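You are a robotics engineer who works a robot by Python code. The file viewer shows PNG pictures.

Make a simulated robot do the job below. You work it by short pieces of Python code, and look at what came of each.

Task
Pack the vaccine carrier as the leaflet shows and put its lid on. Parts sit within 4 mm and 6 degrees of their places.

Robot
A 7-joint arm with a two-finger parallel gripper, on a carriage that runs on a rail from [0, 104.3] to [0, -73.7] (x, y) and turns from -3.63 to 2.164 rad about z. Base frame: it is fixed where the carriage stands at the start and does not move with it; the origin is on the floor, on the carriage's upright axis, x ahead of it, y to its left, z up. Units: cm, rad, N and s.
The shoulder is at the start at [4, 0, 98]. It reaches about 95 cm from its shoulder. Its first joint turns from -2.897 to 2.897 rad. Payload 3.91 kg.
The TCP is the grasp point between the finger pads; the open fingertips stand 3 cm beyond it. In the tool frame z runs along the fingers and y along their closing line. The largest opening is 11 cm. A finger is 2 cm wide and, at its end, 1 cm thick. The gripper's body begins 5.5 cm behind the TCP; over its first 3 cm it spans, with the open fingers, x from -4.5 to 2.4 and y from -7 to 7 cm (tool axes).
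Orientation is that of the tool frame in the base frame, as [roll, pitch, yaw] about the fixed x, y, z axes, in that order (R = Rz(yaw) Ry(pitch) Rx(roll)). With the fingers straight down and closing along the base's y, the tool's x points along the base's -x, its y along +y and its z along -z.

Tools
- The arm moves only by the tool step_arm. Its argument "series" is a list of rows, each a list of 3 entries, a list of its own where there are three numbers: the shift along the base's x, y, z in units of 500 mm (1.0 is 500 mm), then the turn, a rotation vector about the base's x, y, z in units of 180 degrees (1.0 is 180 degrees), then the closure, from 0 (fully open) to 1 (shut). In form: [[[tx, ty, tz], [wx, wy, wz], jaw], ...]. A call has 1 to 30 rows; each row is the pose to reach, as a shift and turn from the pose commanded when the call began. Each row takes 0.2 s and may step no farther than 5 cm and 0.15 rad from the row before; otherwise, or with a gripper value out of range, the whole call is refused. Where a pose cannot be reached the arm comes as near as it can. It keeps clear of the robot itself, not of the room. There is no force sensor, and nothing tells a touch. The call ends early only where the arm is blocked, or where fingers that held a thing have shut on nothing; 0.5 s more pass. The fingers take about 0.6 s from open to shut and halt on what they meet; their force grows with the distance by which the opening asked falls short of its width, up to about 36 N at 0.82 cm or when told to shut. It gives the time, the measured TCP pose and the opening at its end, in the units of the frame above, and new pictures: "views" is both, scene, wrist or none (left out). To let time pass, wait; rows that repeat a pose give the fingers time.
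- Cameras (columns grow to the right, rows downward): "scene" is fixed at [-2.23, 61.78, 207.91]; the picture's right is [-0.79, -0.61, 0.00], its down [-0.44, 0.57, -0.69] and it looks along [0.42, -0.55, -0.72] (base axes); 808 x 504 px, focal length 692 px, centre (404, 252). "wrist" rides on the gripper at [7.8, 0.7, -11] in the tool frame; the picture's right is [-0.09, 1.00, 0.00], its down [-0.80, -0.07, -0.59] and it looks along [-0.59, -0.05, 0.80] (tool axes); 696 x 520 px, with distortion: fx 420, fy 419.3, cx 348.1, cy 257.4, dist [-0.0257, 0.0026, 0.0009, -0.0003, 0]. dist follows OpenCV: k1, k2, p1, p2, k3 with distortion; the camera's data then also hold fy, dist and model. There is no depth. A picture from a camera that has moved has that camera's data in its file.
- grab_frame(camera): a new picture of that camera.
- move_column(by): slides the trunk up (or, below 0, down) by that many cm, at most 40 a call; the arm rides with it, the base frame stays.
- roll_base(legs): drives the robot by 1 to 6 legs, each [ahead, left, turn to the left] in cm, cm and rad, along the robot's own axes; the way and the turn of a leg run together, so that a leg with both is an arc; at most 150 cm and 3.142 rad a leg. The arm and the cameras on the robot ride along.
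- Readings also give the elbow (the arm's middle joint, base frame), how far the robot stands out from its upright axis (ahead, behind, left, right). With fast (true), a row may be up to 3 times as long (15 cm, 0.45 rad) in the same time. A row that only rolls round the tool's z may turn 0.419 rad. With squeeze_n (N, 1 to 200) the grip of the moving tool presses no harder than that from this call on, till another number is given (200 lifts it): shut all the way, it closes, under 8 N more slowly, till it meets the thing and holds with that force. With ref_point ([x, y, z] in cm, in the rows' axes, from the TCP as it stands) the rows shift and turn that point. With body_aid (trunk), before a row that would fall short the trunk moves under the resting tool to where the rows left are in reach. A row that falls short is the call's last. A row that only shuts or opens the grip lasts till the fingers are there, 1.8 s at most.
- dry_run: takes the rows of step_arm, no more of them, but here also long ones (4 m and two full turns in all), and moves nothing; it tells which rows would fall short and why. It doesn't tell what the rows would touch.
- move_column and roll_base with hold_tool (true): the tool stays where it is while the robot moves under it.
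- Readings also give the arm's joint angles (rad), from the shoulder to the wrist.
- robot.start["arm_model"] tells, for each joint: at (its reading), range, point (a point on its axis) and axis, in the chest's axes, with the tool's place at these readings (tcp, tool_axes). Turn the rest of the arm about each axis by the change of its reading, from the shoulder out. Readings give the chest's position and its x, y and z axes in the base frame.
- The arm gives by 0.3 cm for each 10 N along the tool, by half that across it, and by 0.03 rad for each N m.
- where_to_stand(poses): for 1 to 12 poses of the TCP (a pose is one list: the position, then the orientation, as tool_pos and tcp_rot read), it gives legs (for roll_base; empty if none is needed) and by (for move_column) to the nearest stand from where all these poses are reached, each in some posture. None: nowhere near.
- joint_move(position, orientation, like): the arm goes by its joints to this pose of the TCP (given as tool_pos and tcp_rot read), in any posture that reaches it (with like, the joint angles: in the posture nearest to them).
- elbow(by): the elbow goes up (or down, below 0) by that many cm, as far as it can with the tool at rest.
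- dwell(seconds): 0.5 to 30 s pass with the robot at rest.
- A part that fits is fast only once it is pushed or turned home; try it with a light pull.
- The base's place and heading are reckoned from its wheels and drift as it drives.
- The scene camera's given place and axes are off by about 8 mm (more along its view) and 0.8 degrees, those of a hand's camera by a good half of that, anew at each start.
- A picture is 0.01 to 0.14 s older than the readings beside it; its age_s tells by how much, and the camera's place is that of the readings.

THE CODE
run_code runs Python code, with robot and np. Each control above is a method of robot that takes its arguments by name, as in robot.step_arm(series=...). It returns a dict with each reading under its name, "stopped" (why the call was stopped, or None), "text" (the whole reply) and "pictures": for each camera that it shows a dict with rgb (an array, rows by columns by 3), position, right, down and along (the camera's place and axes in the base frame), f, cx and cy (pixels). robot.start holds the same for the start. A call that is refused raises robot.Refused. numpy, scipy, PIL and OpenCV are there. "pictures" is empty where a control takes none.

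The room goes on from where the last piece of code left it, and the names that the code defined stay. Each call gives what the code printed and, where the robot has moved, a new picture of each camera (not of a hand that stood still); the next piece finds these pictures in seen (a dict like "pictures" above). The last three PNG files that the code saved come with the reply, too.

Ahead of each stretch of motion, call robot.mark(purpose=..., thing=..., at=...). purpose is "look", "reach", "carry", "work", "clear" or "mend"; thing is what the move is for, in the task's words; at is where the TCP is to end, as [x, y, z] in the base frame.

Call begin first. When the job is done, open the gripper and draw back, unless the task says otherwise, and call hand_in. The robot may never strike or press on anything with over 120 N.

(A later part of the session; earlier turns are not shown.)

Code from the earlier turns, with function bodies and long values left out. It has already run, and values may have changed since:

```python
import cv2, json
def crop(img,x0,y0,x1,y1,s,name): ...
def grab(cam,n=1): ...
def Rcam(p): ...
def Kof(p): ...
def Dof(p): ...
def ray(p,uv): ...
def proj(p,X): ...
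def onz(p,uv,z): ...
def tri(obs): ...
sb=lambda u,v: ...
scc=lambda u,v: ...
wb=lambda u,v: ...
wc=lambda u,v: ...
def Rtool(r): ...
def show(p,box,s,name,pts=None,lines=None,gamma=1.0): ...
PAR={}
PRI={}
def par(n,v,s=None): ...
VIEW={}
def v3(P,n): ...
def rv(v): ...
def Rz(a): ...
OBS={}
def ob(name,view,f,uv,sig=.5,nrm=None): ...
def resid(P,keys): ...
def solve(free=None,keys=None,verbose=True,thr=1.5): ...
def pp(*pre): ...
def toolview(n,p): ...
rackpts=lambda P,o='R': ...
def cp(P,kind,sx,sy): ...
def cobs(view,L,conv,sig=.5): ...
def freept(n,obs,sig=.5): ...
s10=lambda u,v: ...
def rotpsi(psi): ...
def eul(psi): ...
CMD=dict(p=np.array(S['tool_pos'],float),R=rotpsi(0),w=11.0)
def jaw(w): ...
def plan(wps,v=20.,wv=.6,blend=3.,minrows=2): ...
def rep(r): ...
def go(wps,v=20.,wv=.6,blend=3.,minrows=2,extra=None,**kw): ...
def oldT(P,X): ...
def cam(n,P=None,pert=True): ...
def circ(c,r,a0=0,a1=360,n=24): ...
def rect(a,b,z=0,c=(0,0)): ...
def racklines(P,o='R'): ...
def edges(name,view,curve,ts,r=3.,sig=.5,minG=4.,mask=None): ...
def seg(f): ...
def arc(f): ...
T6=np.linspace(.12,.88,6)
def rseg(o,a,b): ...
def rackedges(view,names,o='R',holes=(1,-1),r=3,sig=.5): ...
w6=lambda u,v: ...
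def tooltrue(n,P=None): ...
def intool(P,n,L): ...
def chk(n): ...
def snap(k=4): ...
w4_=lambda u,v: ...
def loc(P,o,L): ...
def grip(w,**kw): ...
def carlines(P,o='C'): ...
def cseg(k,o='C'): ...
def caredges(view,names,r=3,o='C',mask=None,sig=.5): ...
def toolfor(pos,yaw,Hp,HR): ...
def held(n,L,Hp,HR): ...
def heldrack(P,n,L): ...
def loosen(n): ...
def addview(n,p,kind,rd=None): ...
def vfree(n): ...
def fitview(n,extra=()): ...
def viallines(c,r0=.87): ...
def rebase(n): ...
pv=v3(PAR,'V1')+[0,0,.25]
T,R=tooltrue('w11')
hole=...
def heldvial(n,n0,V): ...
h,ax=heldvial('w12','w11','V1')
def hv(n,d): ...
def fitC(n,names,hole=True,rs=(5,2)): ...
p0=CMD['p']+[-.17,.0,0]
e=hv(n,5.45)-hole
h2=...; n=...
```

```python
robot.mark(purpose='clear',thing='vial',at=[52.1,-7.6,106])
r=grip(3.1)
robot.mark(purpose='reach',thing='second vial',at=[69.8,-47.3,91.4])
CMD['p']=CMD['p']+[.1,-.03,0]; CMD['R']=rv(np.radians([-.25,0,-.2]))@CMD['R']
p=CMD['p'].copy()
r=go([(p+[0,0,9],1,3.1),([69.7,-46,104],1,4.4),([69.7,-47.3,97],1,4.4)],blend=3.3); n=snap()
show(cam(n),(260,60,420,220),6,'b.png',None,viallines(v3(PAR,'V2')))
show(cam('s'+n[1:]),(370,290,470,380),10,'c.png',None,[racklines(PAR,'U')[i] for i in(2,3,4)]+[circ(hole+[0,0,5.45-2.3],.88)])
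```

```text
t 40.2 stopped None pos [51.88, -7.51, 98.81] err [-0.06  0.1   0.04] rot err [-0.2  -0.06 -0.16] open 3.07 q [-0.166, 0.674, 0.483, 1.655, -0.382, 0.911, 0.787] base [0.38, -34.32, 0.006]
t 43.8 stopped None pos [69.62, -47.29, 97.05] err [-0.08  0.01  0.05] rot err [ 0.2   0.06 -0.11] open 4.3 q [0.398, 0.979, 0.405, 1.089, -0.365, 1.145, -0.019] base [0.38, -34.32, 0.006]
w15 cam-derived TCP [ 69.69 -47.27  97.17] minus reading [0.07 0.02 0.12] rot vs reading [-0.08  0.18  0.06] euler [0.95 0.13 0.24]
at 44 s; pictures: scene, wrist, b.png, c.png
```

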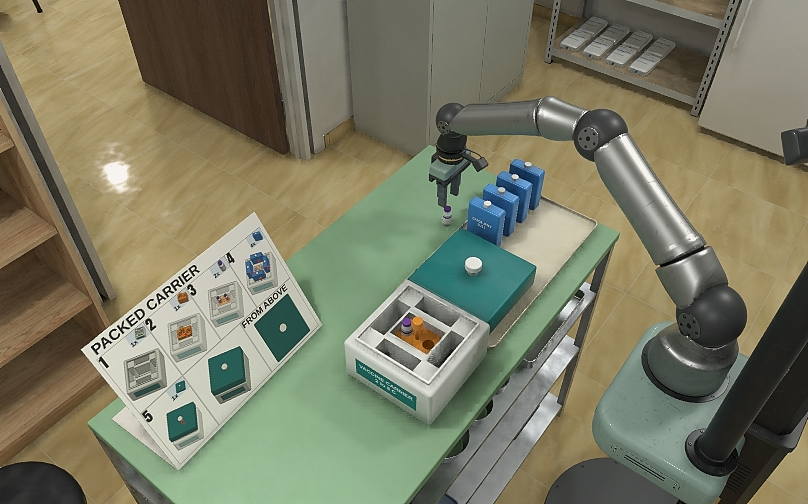

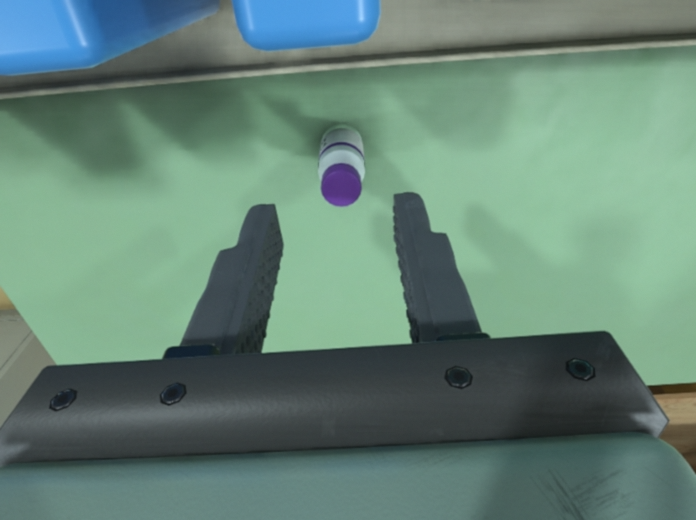

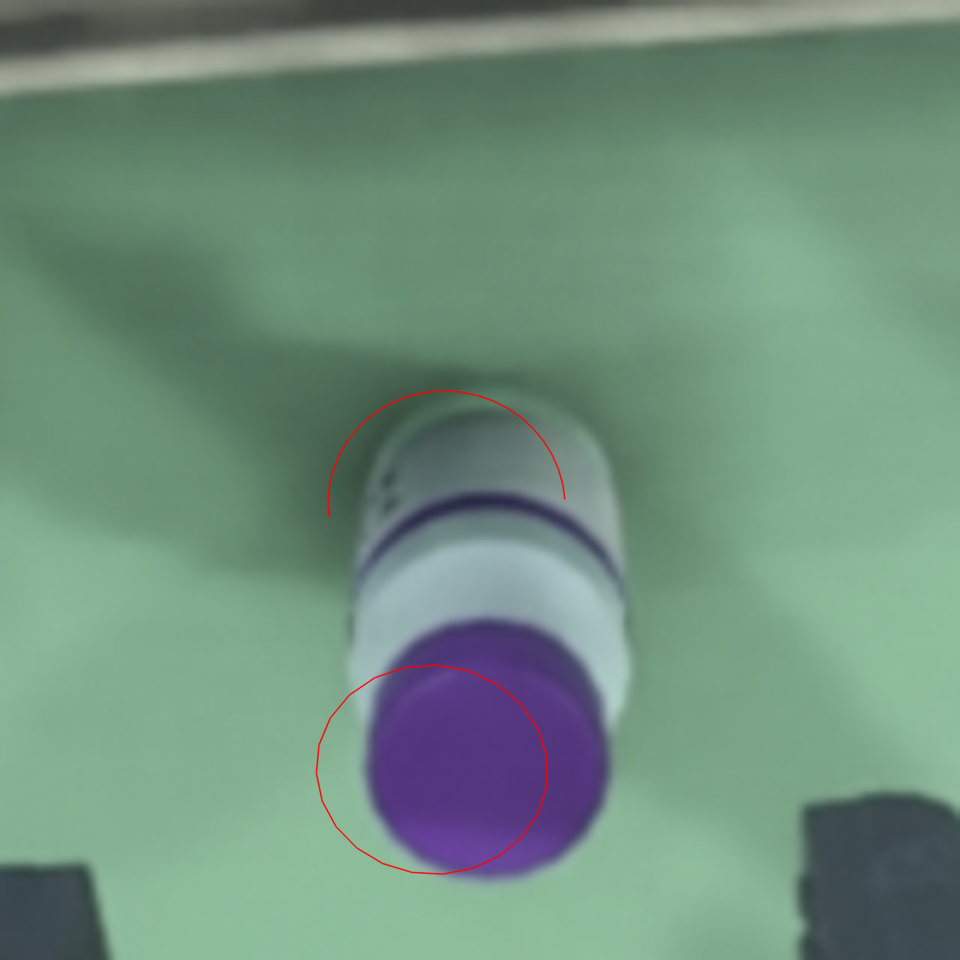

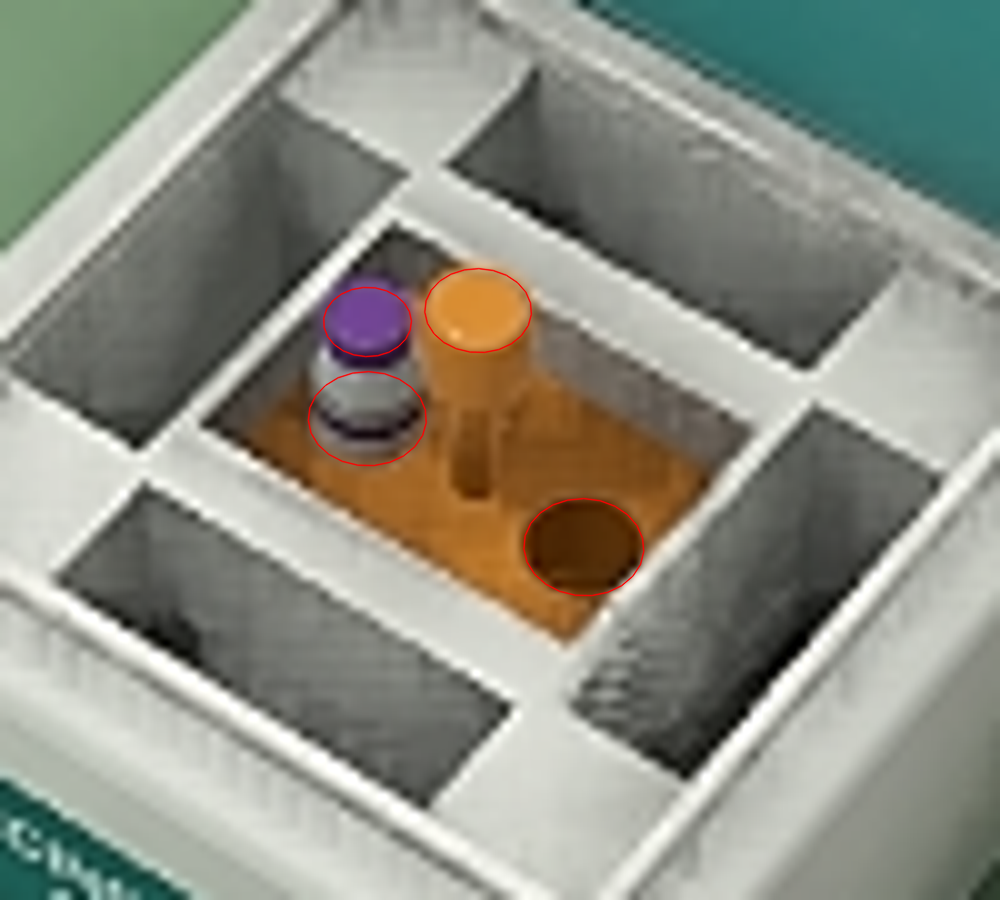

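```python
ob('V2','w15',lambda P:[v3(P,'V2')],(260+487/6,60+772/6),1.)
V2f=['V2x','V2y','V2z']
kk=lambda:[k for k in OBS if k[0] in('V2','V2c')]
solve(V2f,kk())
edges('V2c','w15',arc(lambda P:(v3(P,'V2'),P['vcr'])),np.linspace(-1.55,1.55,9),3)
solve(V2f+vfree('w15'),kk()); pp('V2')
show(cam('w15'),(260,60,420,220),6,'b.png',None,viallines(v3(PAR,'V2'),PAR['vcr'])+[circ(v3(PAR,'V2')-[0,0,2.55],1.11,90,270)])
T,R=tooltrue('w15'); print(T-CMD['p']); CMD['p']=T
pv=v3(PAR,'V2')+[0,0,.2]
if 90.8<pv[2]<92.2:
    r=go([(pv+[0,0,3.6],1,4.),(pv,1,3.3)],v=8,blend=1); n=snap()
    for rr in(7,2):
        edges('V2c',n,arc(lambda P:(v3(P,'V2'),P['vcr'])),np.linspace(-1.55,1.55,9),rr); solve(V2f+vfree('w15')+vfree(n),kk())
    T,R=tooltrue(n); e=v3(PAR,'V2')-T; print(e); pp('V2')
    show(cam(n),(260,130,420,310),5,'a.png',None,viallines(v3(PAR,'V2'),PAR['vcr'])+[circ(v3(PAR,'V2')-[0,0,2.55],1.11,90,270)])
```

```text
cost 3.1 n 6
  big ('V2', 'w5') [0.39 1.34]
cost 2.3 n 15
V2x 69.608±0.091; V2y -47.144±0.080; V2z 91.376±0.117
[-0.09 -0.02  0.12]
t 45.4 stopped None pos [69.82, -46.9, 91.51] err [ 0.21  0.24 -0.07] rot err [ 0.09  0.17 -0.11] open 3.31 q [0.382, 1.054, 0.379, 1.101, -0.377, 1.056, -0.007] base [0.38, -34.32, 0.006]
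w16 cam-derived TCP [ 69.9  -47.14  91.46] minus reading [ 0.08 -0.24 -0.05] rot vs reading [0.09 0.13 0.04] euler [0.93 0.18 0.3 ]
cost 3.8 n 24
cost 3.3 n 24
[-0.17 -0.11 -0.11]
V2x 69.679±0.070; V2y -47.202±0.056; V2z 91.325±0.087
at 45 s; pictures: scene, wrist, b.png, a.png
```

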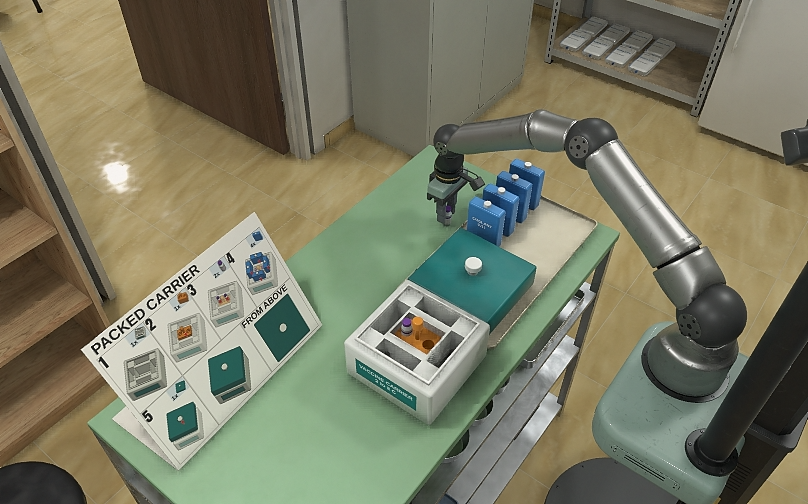

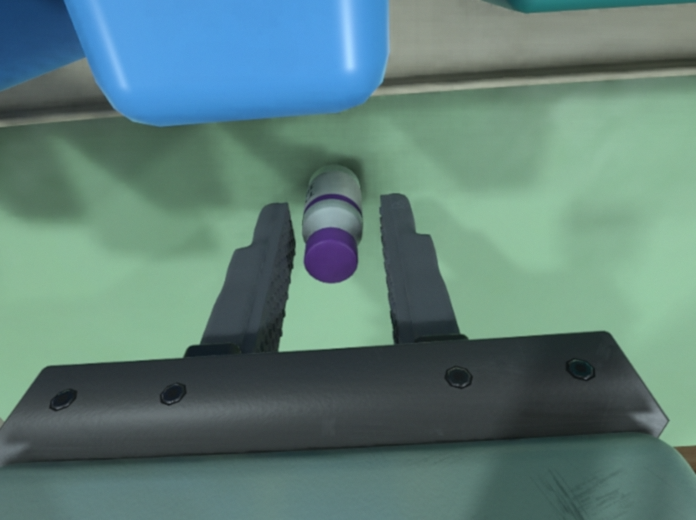

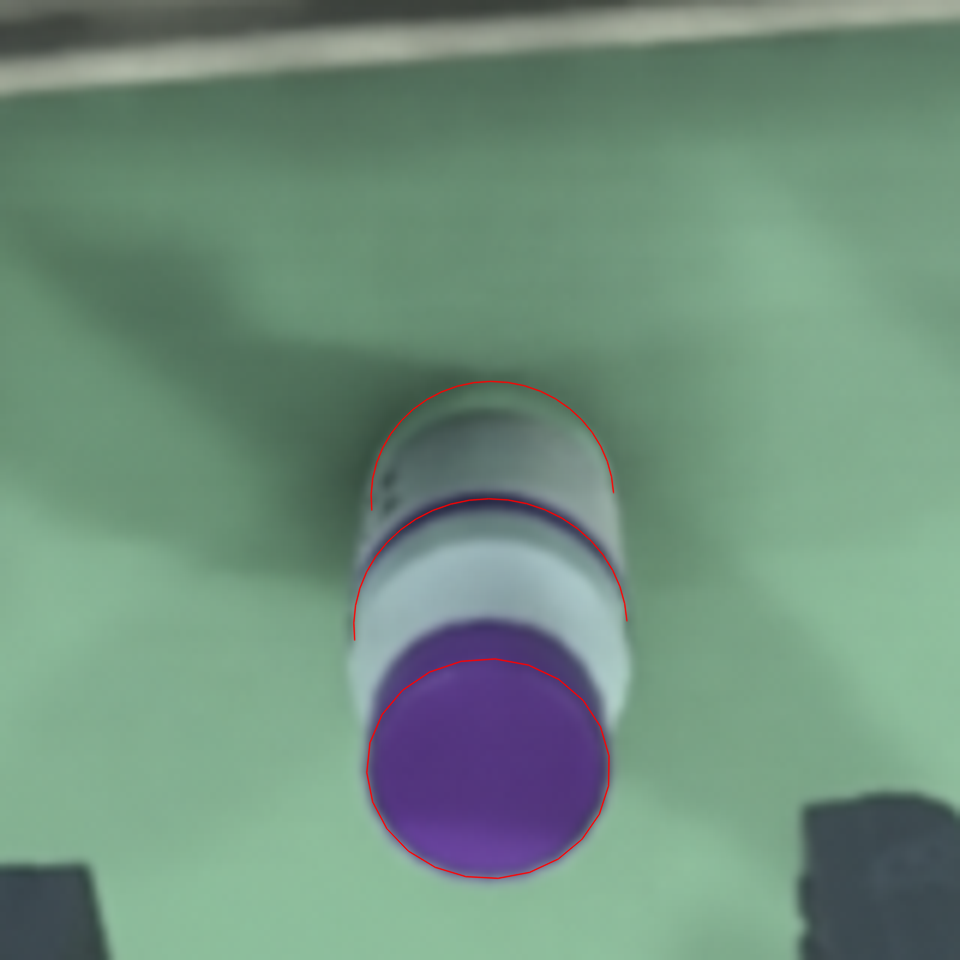

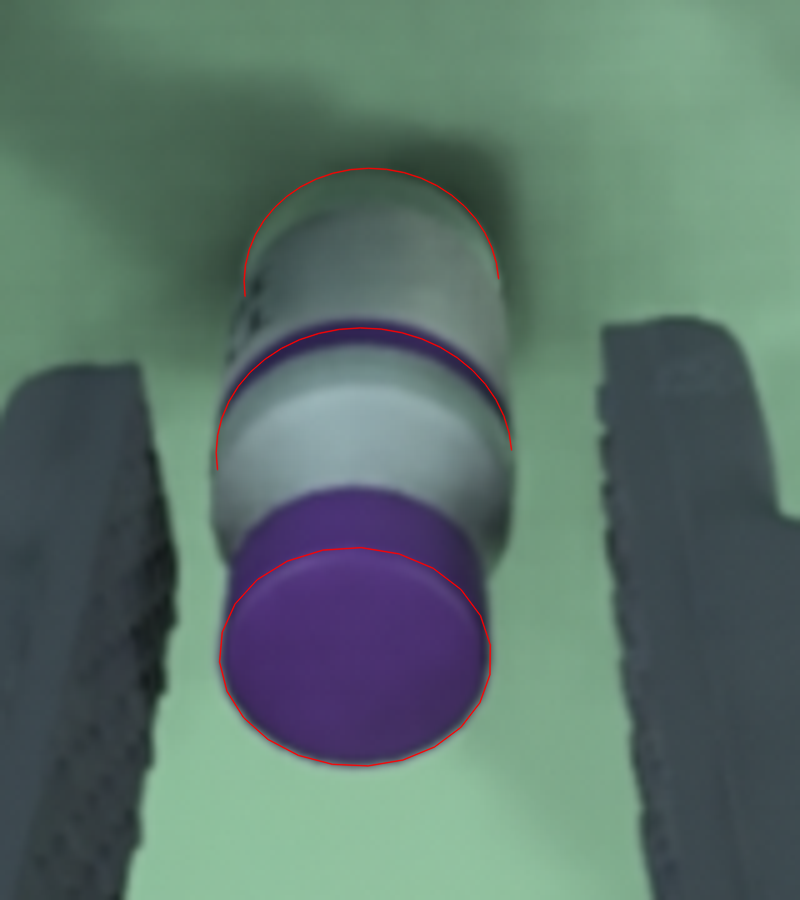

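```python
r=grip(0,squeeze_n=15)
if 1.7<r['opening']<2.4:
    hole2=loc(PAR,'U',[PAR['rho'],0,0])[0]; tg=hole2+[.08,0,0]
    robot.mark(purpose='carry',thing='second vial',at=(hole2+[.15,0,3.3]).tolist())
    r=go([(pv+[0,0,14],1,0),(tg+[0,0,14],1,0),(tg+[0,0,6.4],1,0)],blend=3); n=snap()
    fitC(n,['X-i','Y+-','Y++','Y--','Y-+','w-x','Y+i','X--','X-+'],hole=False)
    h,ax=heldvial(n,'w16','V2'); ax[1]=0
    print('bottom-hole',hv(n,5.45)-hole2)
    show(cam(n),(280,130,400,300),7,'a.png',None,[circ(hv(n,0),PAR['vcr']),circ(hv(n,2.55),1.11,90,270),circ(hv(n,5.45),1.1,90,270),circ(hole2,PAR['rhr'],90,270)],gamma=.7)
    show(cam('s'+n[1:]),(405,305,455,360),16,'b.png',None,[circ(hv(n,5.45),1.1,30,220),circ(hole2,PAR['rhr'])])
```

```text
t 46.5 stopped None pos [69.82, -46.91, 91.53] err [ 0.21  0.23 -0.05] rot err [ 0.09  0.06 -0.11] open 2.07 q [0.382, 1.052, 0.379, 1.101, -0.377, 1.054, -0.007] base [0.38, -34.32, 0.006]
t 50.5 stopped None pos [46.92, -7.47, 101.89] err [ 0.13  0.23 -0.03] rot err [ 0.09  0.   -0.11] open 2.07 q [-0.145, 0.534, 0.536, 1.801, -0.337, 0.899, 0.82] base [0.38, -34.32, 0.006]
w17 cam-derived TCP [ 46.91  -7.64 101.9 ] minus reading [-0.01 -0.17  0.01] rot vs reading [-0.09  0.02 -0.14] euler [0.76 0.   0.03]
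cost 7.4 n 35
w17 true [ 46.98  -7.65 101.89] minus cmd [ 0.19  0.05 -0.03] [-0.03  0.03 -0.2 ]
before grip [ 0.17 -0.11  0.11] held [ 0.14 -0.01  0.11] 9
bottom-hole [0.16 0.04 0.81]
at 50 s; pictures: scene, wrist, a.png, b.png
```

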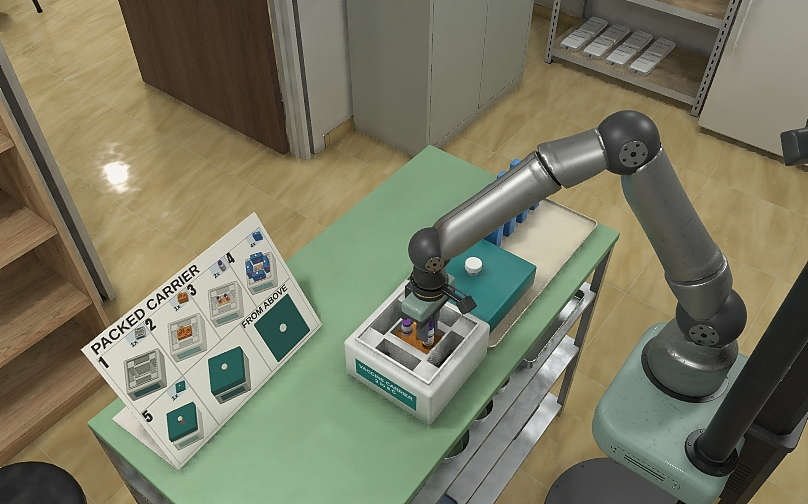

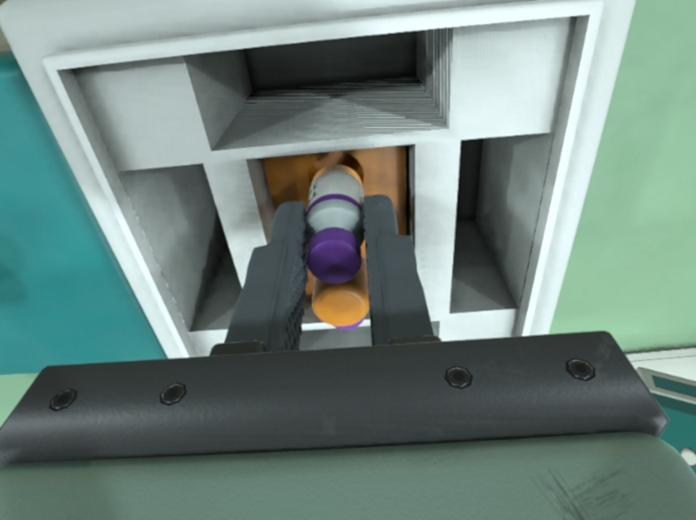

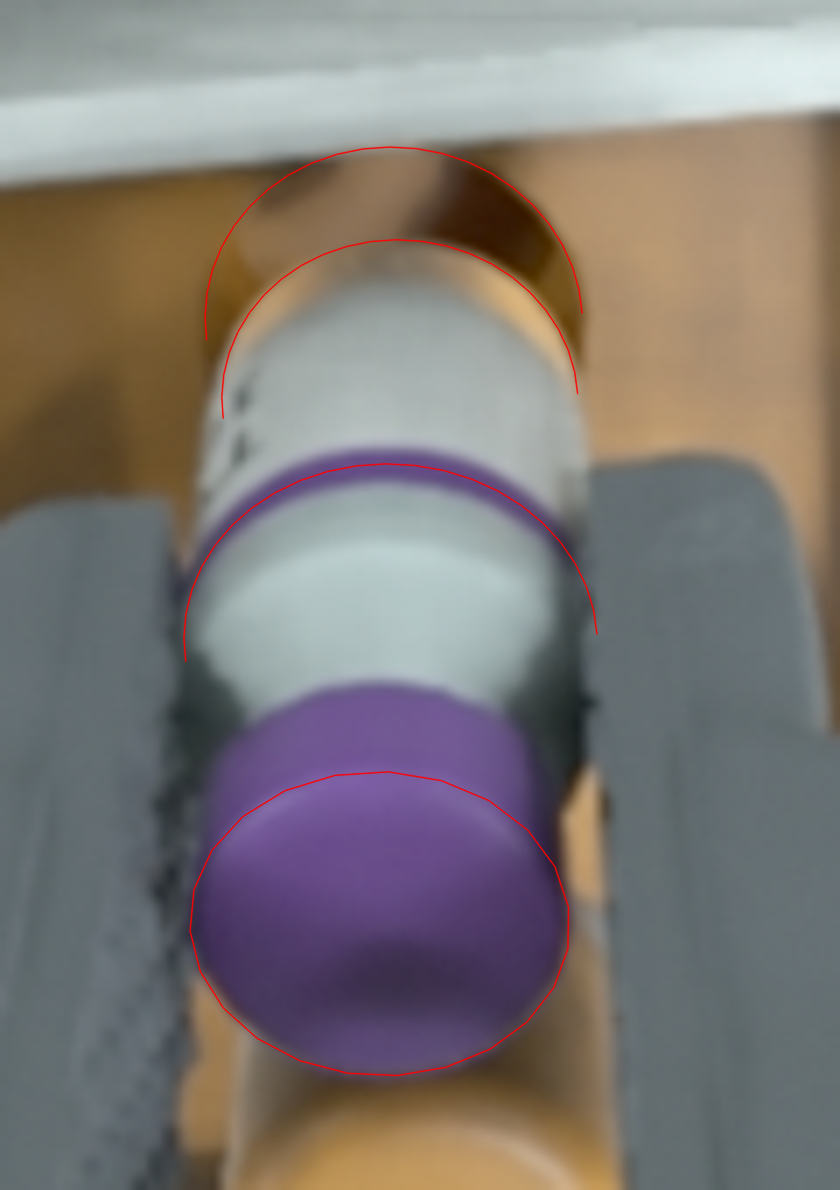

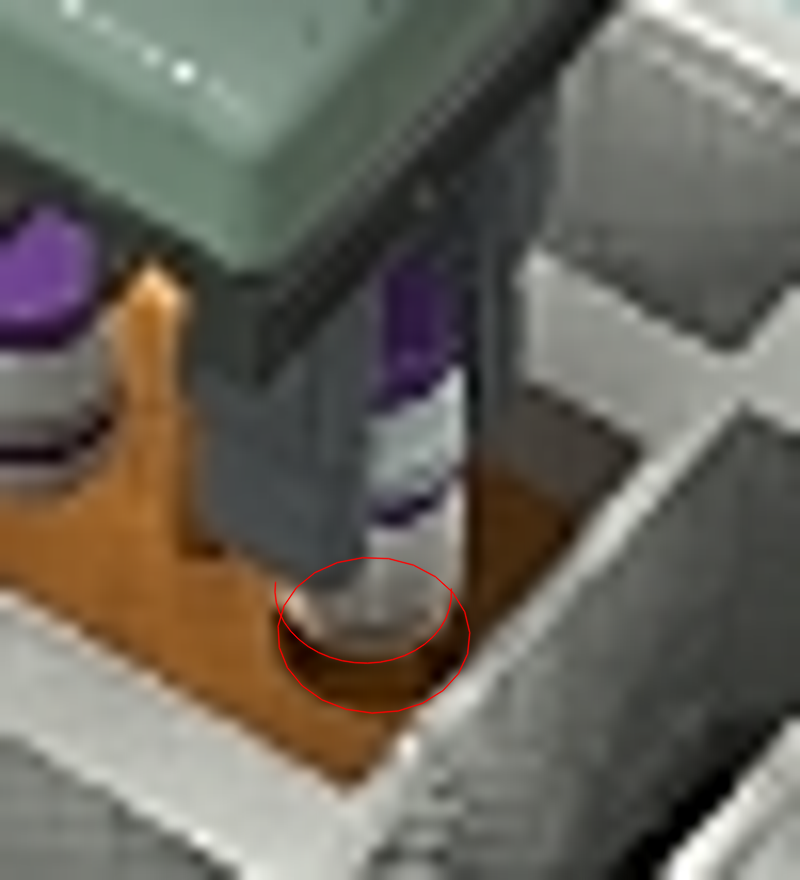

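```python
p0=CMD['p']+[-.15,.0,0]
CN=['X-i','Y+-','Y++','Y--','Y-+','w-x','Y+i','X--','X-+']
r=go([(p0+[0,0,-.15],1,0),(p0+[0,0,-1.6],1,0)],v=2.5,blend=.1); n=snap()
fitC(n,CN,hole=False)
h2,_=heldvial(n,'w16','V2'); e=hv(n,5.45)-hole2; print(e)
if e[2]<-.5 and np.abs(h2-h).max()<.06:
    r=go([(CMD['p']+[0,0,-2.35-e[2]],1,0)],v=4); n=snap()
    fitC(n,[k for k in CN if k not in('Y++','Y-+')],hole=False); h2,_=heldvial(n,'w16','V2'); print(hv(n,5.45)-hole2)
```

```text
t 51.7 stopped None pos [46.65, -7.4, 100.05] err [ 0.01  0.3  -0.27] rot err [ 0.09  0.   -0.11] open 2.07 q [-0.159, 0.559, 0.52, 1.82, -0.353, 0.857, 0.834] base [0.38, -34.32, 0.006]
w18 cam-derived TCP [ 46.78  -7.64 100.04] minus reading [ 0.13 -0.24 -0.01] rot vs reading [-0.07  0.08 -0.01] euler [0.88 0.02 0.08]
cost 16.0 n 34
  big ('CY++', 'w18') [1.27 0.97 0.98]
  big ('CY-+', 'w18') [-1.93]
w18 true [ 46.79  -7.63 100.11] minus cmd [ 0.15  0.07 -0.21] [ 0.05 -0.09 -0.13]
before grip [ 0.17 -0.11  0.11] held [ 0.15 -0.    0.11] 9
[-0.02  0.06 -0.97]
t 52.8 stopped None pos [46.72, -7.42, 98.83] err [ 0.08  0.28 -0.11] rot err [ 0.03  0.17 -0.05] open 2.07 q [-0.168, 0.576, 0.508, 1.831, -0.365, 0.831, 0.845] base [0.38, -34.32, 0.006]
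w19 cam-derived TCP [46.75 -7.58 98.9 ] minus reading [ 0.03 -0.16  0.07] rot vs reading [-0.05 -0.13 -0.03] euler [ 0.92 -0.02  0.04]
cost 5.9 n 29
w19 true [46.73 -7.67 98.88] minus cmd [ 0.09  0.03 -0.07] [-0.02  0.05 -0.12]
before grip [ 0.17 -0.11  0.11] held [ 0.16 -0.01  0.11] 9
[-0.09  0.02 -2.21]
at 53 s; pictures: scene, wrist
```

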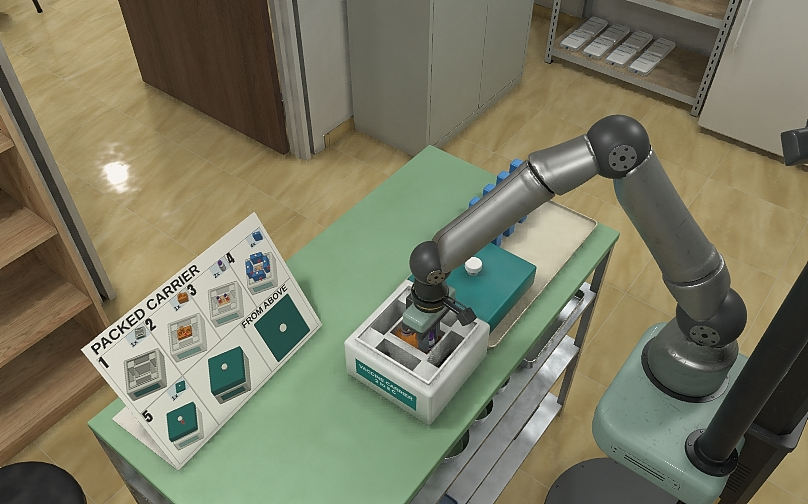

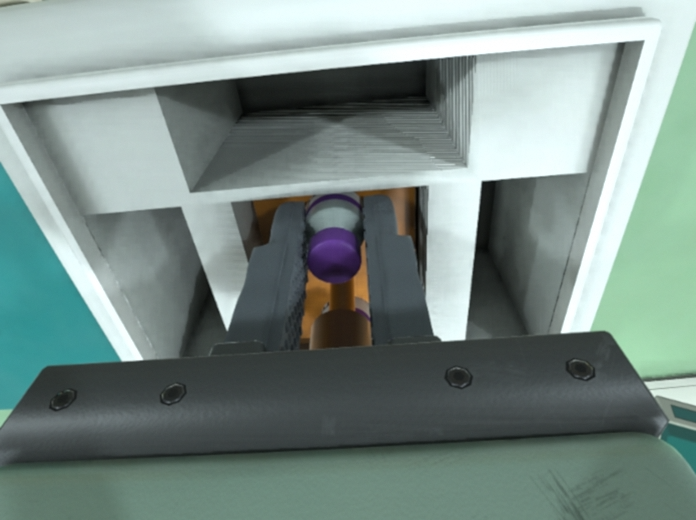

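```python
for k,v in dict(pl=4.3,pt=1.5,ph=12,pr=.45,pcr=.9,pch=.9,pz=98.2).items(): par(k,v,.5 if k!='pr' else .15)
for i in range(4):
    o='P%d'%(i+1); par(o+'x',58.7);par(o+'y',-47.4-6.2*i);par(o+'a',0,.05)
def standing(o): return lambda P:(np.array([P[o+'x'],P[o+'y'],P['pz']]),Rz(P[o+'a']))
def isblue(c): return c[2]>c[0]*1.45+8 and c[2]>c[1]*1.15
def isteal(c): return c[1]>c[0]*1.4+5 and c[2]>c[0]*1.35+5 and c[2]<c[1]*1.2
def boxedges(name,view,pose,dims,test,r=3,sig=.6,ts=np.linspace(.05,.95,7),mask=None,only=None):
    """silhouette edges of a rounded box; pose gives the top centre and axes"""
    c=cam(view); img=VIEW[view]['p']['rgb'].astype(float); cp_=c['position']; cnt={}
    def px(uv):
        u,v=int(uv[0]),int(uv[1]); return img[np.clip(v,0,img.shape[0]-1),np.clip(u,0,img.shape[1]-1)]
    for a in range(3):
        b,d=[k for k in range(3) if k!=a]
        for s1 in(1,-1):
            for s2 in(1,-1):
                key='%s_%d%+d%+d'%(name,a,s1,s2); OBS.pop((key,view),None)
                if only and key[-5:] not in only: continue
                def cu(P,t,a=a,b=b,d=d,s1=s1,s2=s2,full=False):
                    T,R=pose(P); l,w,hh,rr=dims(P); H=np.array([l,w,hh/2])-rr
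                    X=np.zeros((len(t),3)); X[:,a]=(2*t-1)*H[a]; X[:,b]=s1*H[b]; X[:,d]=s2*H[d]; X[:,2]-=hh/2
                    v=R.T@(cp_-T)-X[0]; v[a]=0; D=np.linalg.norm(v); v/=D
                    nn=np.zeros(3); nn[b],nn[d]=-v[d],v[b]
                    if nn[b]*s1+nn[d]*s2<0: nn=-nn
                    nn=nn*np.sqrt(1-(rr/D)**2)+v*rr/D
                    Y=(X+rr*nn)@R.T+T
                    return (Y,R@nn,nn[b]*s1>0 and nn[d]*s2>0) if full else Y
                Y,nn,ok=cu(PAR,ts,full=True)
                if not ok: continue
                front=(Y-cp_)@c['along']>.55*np.linalg.norm(Y-cp_,axis=1)
                uv=proj(c,Y); o=proj(c,Y+.01*nn)-uv; o/=np.linalg.norm(o,axis=1)[:,None]
                good=[t for t,q,m,f in zip(ts,uv,o,front) if f and test(px(q-m*(r+1))) and not test(px(q+m*(r+1))) and (mask is None or mask(q+m*(r+1)))]
                if good: cnt[key[-5:]]=edges(key,view,cu,good,r,sig)
    return cnt
pdims=lambda P:(P['pl'],P['pt'],P['ph'],P['pr'])
def gmask(view):
    if view[0]!='w': return None
    w=VIEW[view]['rd']['opening']; m=np.zeros((520,696),np.uint8); c=cam('t0')
    for s in(1,-1):
        for z0,z1,th in((3.1,.7,1.1),(.8,-5.5,1.7)):
            q=proj(c,[[x,s*(w/2+y),z] for x in(-1.05,1.05) for y in(-.05,th) for z in(z0,z1)])
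            cv2.fillConvexPoly(m,cv2.convexHull(q.astype(np.int32)),1)
    cv2.fillConvexPoly(m,np.int32([[0,356],[696,315],[696,520],[0,520]]),1)
    m=cv2.dilate(m,np.ones((5,5),np.uint8))
    return lambda q: 0<=q[0]<696 and 0<=q[1]<520 and not m[int(q[1]),int(q[0])]
def boxlines(pose,dims):
    T,R=pose(PAR); l,w,hh,rr=dims(PAR)
    L=[rect(l,w,0),rect(l,w,-hh)]+[np.array([[a*l,b*w,0],[a*l,b*w,-hh]]) for a in(1,-1) for b in(1,-1)]
    return [x@R.T+T for x in L]
def capc(pose): return lambda P:[pose(P)[0]+pose(P)[1]@[0,0,P['pch']]]
PK=['P1','P2','P3','P4']
for o,uv in zip(PK,[(325,532),(466,395),(601,265),(731,142)]): ob(o+'cap','s0',capc(standing(o)),s10(*uv),.5)
for o,uv in zip(PK,[(668,89),(623,221),(591,315)]): ob(o+'cap','w3',capc(standing(o)),uv,1.5)
for o,uv in zip(PK,[(471,301),(408,331)]): ob(o+'cap','w2',capc(standing(o)),uv,1.5)
PF=['pl','pt','ph','pr','pch','pz']+[o+a for o in PK for a in'xya']
pk=lambda:[k for k in OBS if k[0][:2] in PK]
solve(PF,pk(),verbose=False)
for rr in(4,2.5):
    for v in('s0','w0','w2','w3','w4','w5','w10','w15','w16'):
        gm=gmask(v)
        for o in PK: boxedges(o,v,standing(o),pdims,isblue,r=rr*(.5 if v=='s0' else 2 if v in('w16','w15') else 1),mask=gm,sig=3 if v=='w16' else 1.5 if v=='w15' else .6)
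    solve(PF,pk(),thr=3); pp('p','P')
show(cam('w3'),(440,0,696,350),4,'a.png',[capc(standing(o))(PAR)[0] for o in PK],sum([boxlines(standing(o),pdims) for o in PK[:3]],[]))
show(cam('s0'),(455,150,565,260),9,'b.png',[capc(standing(o))(PAR)[0] for o in PK],sum([boxlines(standing(o),pdims) for o in PK],[]))
```

```text
cost 161.1 n 401
  big ('P2_0+1-1', 'w2') [ 3.98 -0.47 -0.12]
  big ('P3_0+1-1', 'w2') [3.08 0.32 0.45]
  big ('P2_0+1-1', 'w4') [3.79 0.11]
  big ('P4_0+1-1', 'w4') [3.95]
  big ('P3_0+1-1', 'w5') [2.37]
  big ('P1_1-1-1', 'w10') [0.44 0.78 0.71 0.75 0.79 5.36]
pl 4.405±0.011; pt 1.628±0.011; ph 11.702±0.038; pr 0.595±0.044; pcr 0.900±0.000; pch 0.740±0.054; pz 97.899±0.026; P1x 58.594±0.009; P1y -47.368±0.008; P1a -0.009±0.003; P2x 58.598±0.009; P2y -53.602±0.011; P2a -0.015±0.003; P3x 58.596±0.012; P3y -59.843±0.018; P3a -0.027±0.005; P4x 58.591±0.015; P4y -65.946±0.027; P4a -0.005±0.010
cost 106.1 n 416
  big ('P2_0+1-1', 'w5') [2.71]
  big ('P3_0+1-1', 'w5') [2.68]
pl 4.424±0.010; pt 1.631±0.009; ph 11.707±0.037; pr 0.636±0.042; pcr 0.900±0.000; pch 0.731±0.054; pz 97.918±0.026; P1x 58.586±0.009; P1y -47.375±0.007; P1a -0.008±0.003; P2x 58.596±0.008; P2y -53.604±0.011; P2a -0.013±0.003; P3x 58.580±0.012; P3y -59.825±0.017; P3a -0.021±0.005; P4x 58.581±0.016; P4y -65.947±0.043; P4a -0.002±0.015
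at 53 s; pictures: a.png, b.png
```

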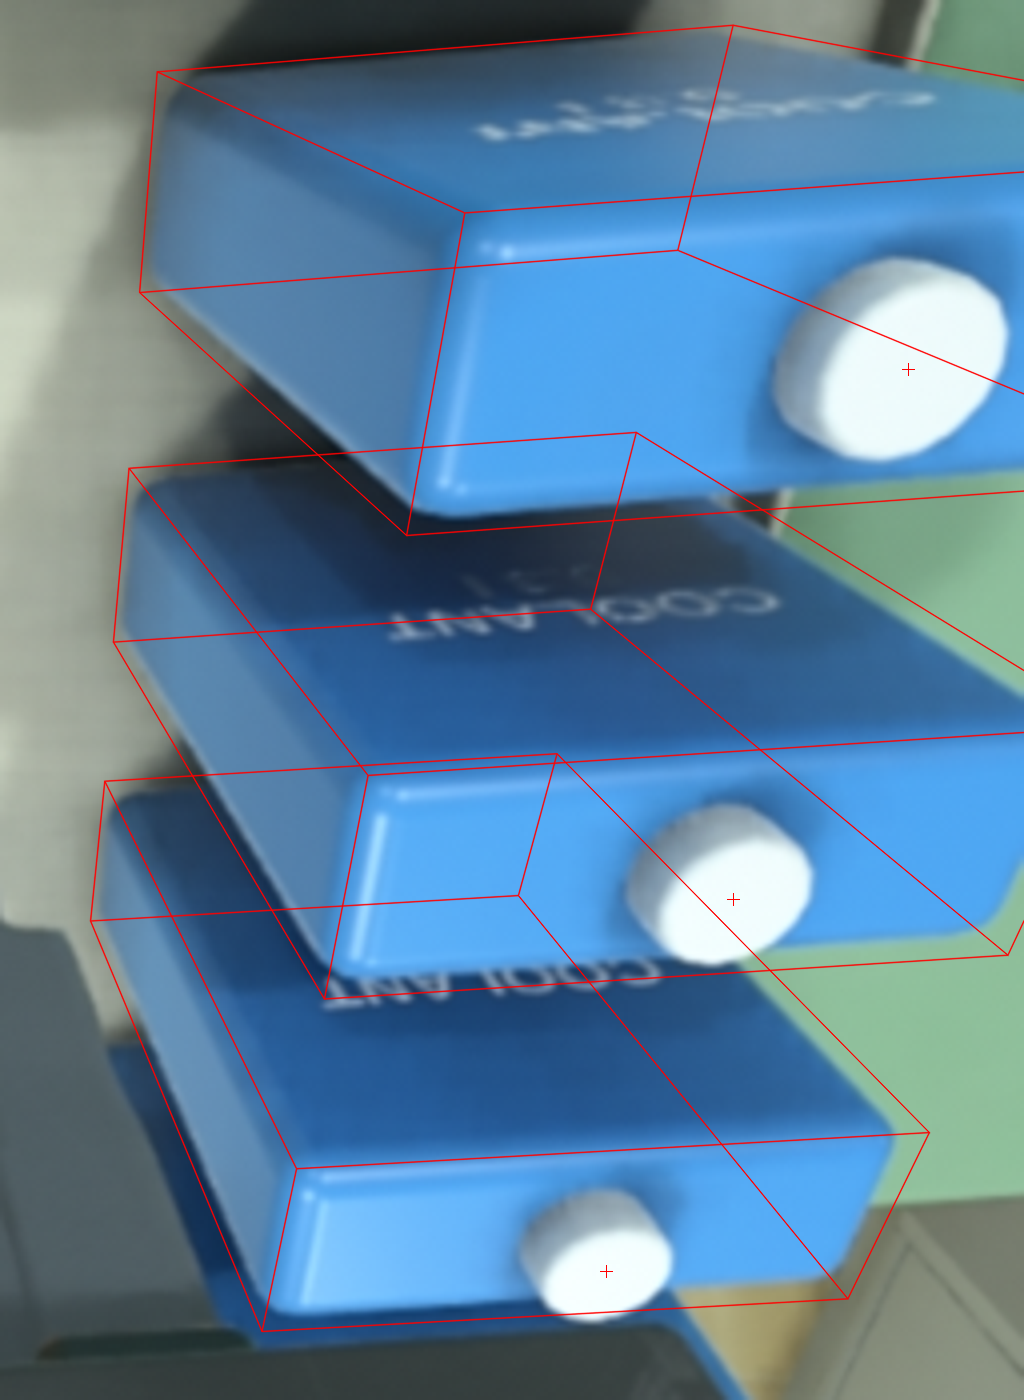

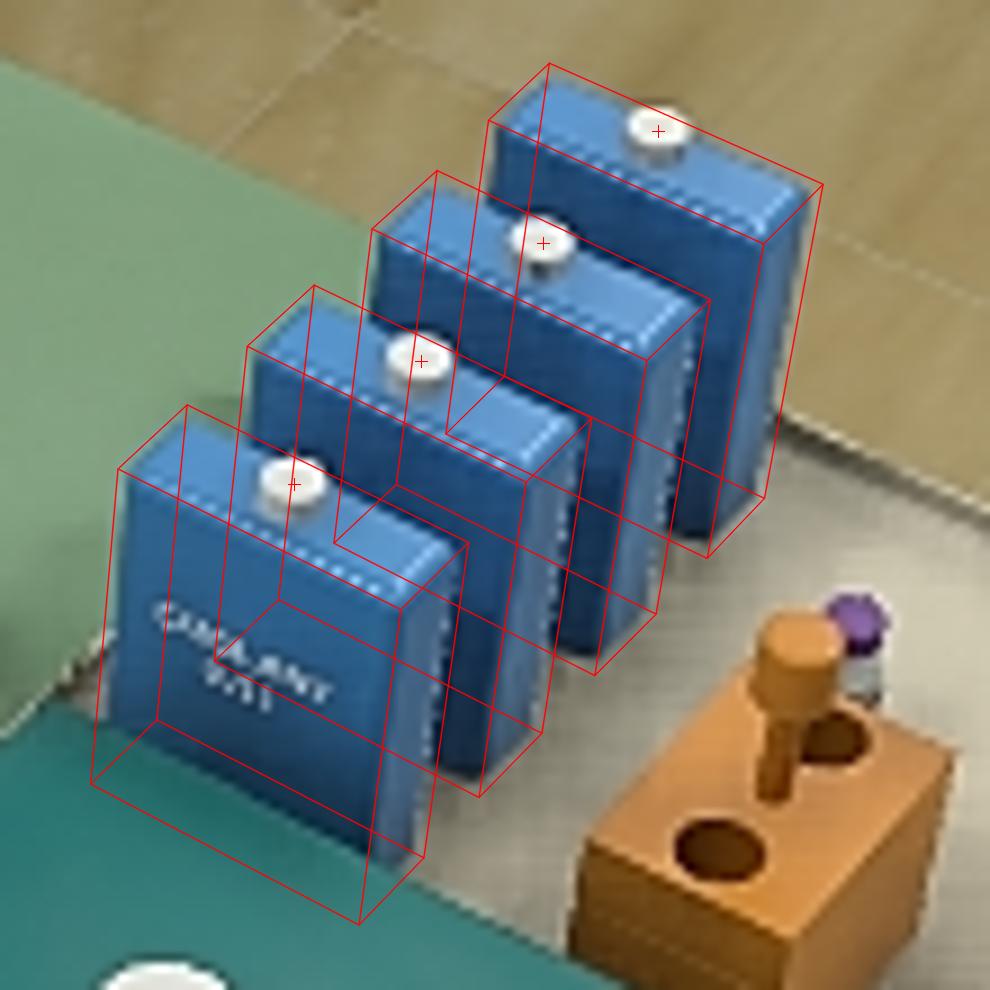

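```python
par('cro',8.9,.3);par('crh',.8,.4); PRI['cox']=(8.5,.2);PRI['coy']=(8.5,.2)
rimpt=lambda P,sx,sy,out=False,z=1:loc(P,'C',[sx*(P['cro'] if out else P['cox']),sy*(P['cro'] if out else P['coy']),z*P['crh']])[0]
ob('rim','w17',lambda P:[rimpt(P,-1,-1),rimpt(P,-1,1),rimpt(P,-1,-1,1),rimpt(P,-1,1,1)],[(56,70),(589,15),(43,58),(602,1)],1.5)
ob('rim','w5',lambda P:[rimpt(P,1,-1),rimpt(P,1,1)],[(380+201/4,988/4),(380+1151/4,768/4)],.7)
ob('rim','s0',lambda P:[rimpt(P,1,-1),rimpt(P,1,1),rimpt(P,-1,-1)],[scc(474,153),scc(165,467),scc(886,381)],.7)
RF=['cro','crh','cox','coy']; rk_=lambda:[k for k in OBS if k[0].startswith('rim') or k[0]=='carrier']
solve(RF,rk_()); pp('c')
RIM={'-x':((-1,-1),(-1,1)),'+x':((1,-1),(1,1)),'-y':((-1,-1),(1,-1)),'+y':((-1,1),(1,1))}
def rimedges(v,names,r=2.5,ts=T6,mask=None):
    return [edges('rim'+k,v,seg(lambda P,k=k:(rimpt(P,*RIM[k][0]),rimpt(P,*RIM[k][1]))),ts,r,.5,10,mask or gmask(v)) for k in names]
print(rimedges('w17',['-x','-y','+y']),rimedges('w19',['-x','-y','+y']),rimedges('w5',['+x','+y']),rimedges('w6',['-y','+y']),rimedges('w8',['-y','+y']))
solve(RF,rk_()); pp('c')
rl=lambda:[loc(PAR,'C',rect(PAR['cox'],PAR['coy'],PAR['crh'])),loc(PAR,'C',rect(PAR['cro'],PAR['cro'],PAR['crh']))]
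show(cam('w17'),(0,0,696,370),2.2,'a.png',None,carlines(PAR)+rl())
```

```text
cost 4.6 n 24
cwx 4.532±0.011; cwy 3.255±0.011; cix 5.011±0.012; cox 8.516±0.022; ciy 5.020±0.012; coy 8.532±0.026; clx 4.527±0.011; cly 4.522±0.011; cro 8.873±0.022; crh 0.758±0.042
[6, 5, 5] [6, 3, 4] [6, 3] [6, 5] [5, 4]
cost 10.3 n 82
cwx 4.532±0.011; cwy 3.255±0.011; cix 5.011±0.012; cox 8.528±0.004; ciy 5.020±0.012; coy 8.550±0.009; clx 4.527±0.011; cly 4.522±0.011; cro 8.868±0.021; crh 0.780±0.015
at 53 s; pictures: a.png
```

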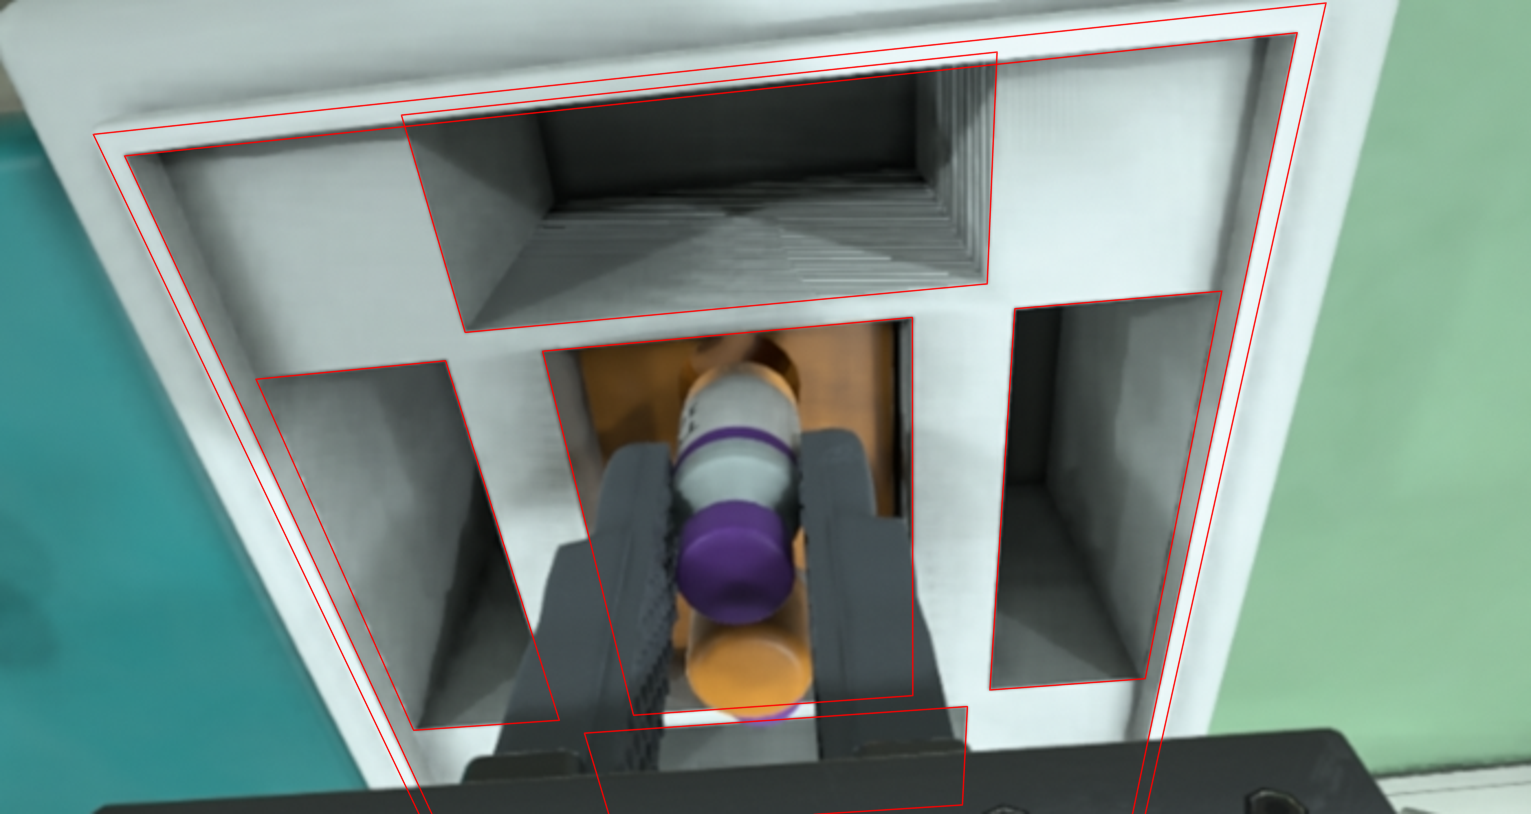

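```python
robot.mark(purpose='clear',thing='second vial',at=[46.8,-7.7,106])
r=grip(3.1)
CMD['p']=CMD['p']+[.13,.04,-.1]
pp1=np.array([PAR['P1x'],PAR['P1y'],PAR['pz']+1.15])
robot.mark(purpose='reach',thing='coolant pack',at=pp1.tolist())
p=CMD['p'].copy()
r=go([(p+[0,0,9],1,3.1),(pp1+[0,3,7],-.5,5.4),(pp1+[0,0,4.5],-.5,5.4)],blend=3.3); n=snap()
def fitpack(n,o,rs=(5,2.5)):
    gm=gmask(n)
    for rr in rs:
        cnt={q:boxedges(q,n,standing(q),pdims,isblue,r=rr,mask=gm) for q in o}
        solve(vfree(n),[k for k in OBS if k[1]==n],verbose=False)
    print(cnt); fitview(n)
show(cam(n),(100,0,500,350),3,'a.png',[capc(standing(o))(PAR)[0] for o in PK],sum([boxlines(standing(o),pdims) for o in PK[:2]],[]))
fitpack(n,PK)
show(cam('s'+n[1:]),(370,290,470,380),10,'c.png',None,[circ(q+[0,0,5.45-2.2],.88) for q in(hole,hole2)])
```

```text
t 53.4 stopped None pos [46.58, -7.45, 98.64] err [-0.06  0.25 -0.3 ] rot err [ 0.03  0.17 -0.05] open 3.1 q [-0.169, 0.578, 0.508, 1.831, -0.367, 0.829, 0.846] base [0.38, -34.32, 0.006]
t 56.9 stopped None pos [58.62, -47.39, 103.74] err [ 0.03 -0.01  0.17] rot err [ 0.2  -0.23 -0.16] open 5.41 q [0.532, 0.611, 0.421, 1.578, -0.274, 1.011, -0.017] base [0.38, -34.32, 0.006]
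w20 cam-derived TCP [ 58.68 -47.4  103.68] minus reading [ 0.06 -0.01 -0.06] rot vs reading [ 0.09  0.08 -0.19] euler [-0.85  0.29 -0.15]
{'P1': {'0+1+1': 7, '0-1+1': 7, '1+1+1': 7, '1-1-1': 3, '2-1+1': 6, '2-1-1': 7}, 'P2': {'0+1-1': 1, '0-1+1': 2, '1-1-1': 6, '2+1+1': 2, '2-1-1': 5}, 'P3': {'0+1-1': 1, '0-1+1': 2, '1+1+1': 7, '1-1-1': 1, '2+1+1': 4, '2-1-1': 2}, 'P4': {'1+1+1': 3, '1-1-1': 2, '2+1+1': 2}}
cost 35.3 n 77
  big ('P3_0+1-1', 'w20') [-1.23]
  big ('P3_0-1+1', 'w20') [1.08 1.48]
  big ('P4_1-1-1', 'w20') [-2.06 -0.97]
  big ('P4_2+1+1', 'w20') [-2.09 -2.19]
w20 true [ 58.57 -47.49 103.67] minus cmd [-0.01 -0.12  0.1 ] [ 0.29 -0.17 -0.35]
at 57 s; pictures: scene, wrist, a.png, c.png
```

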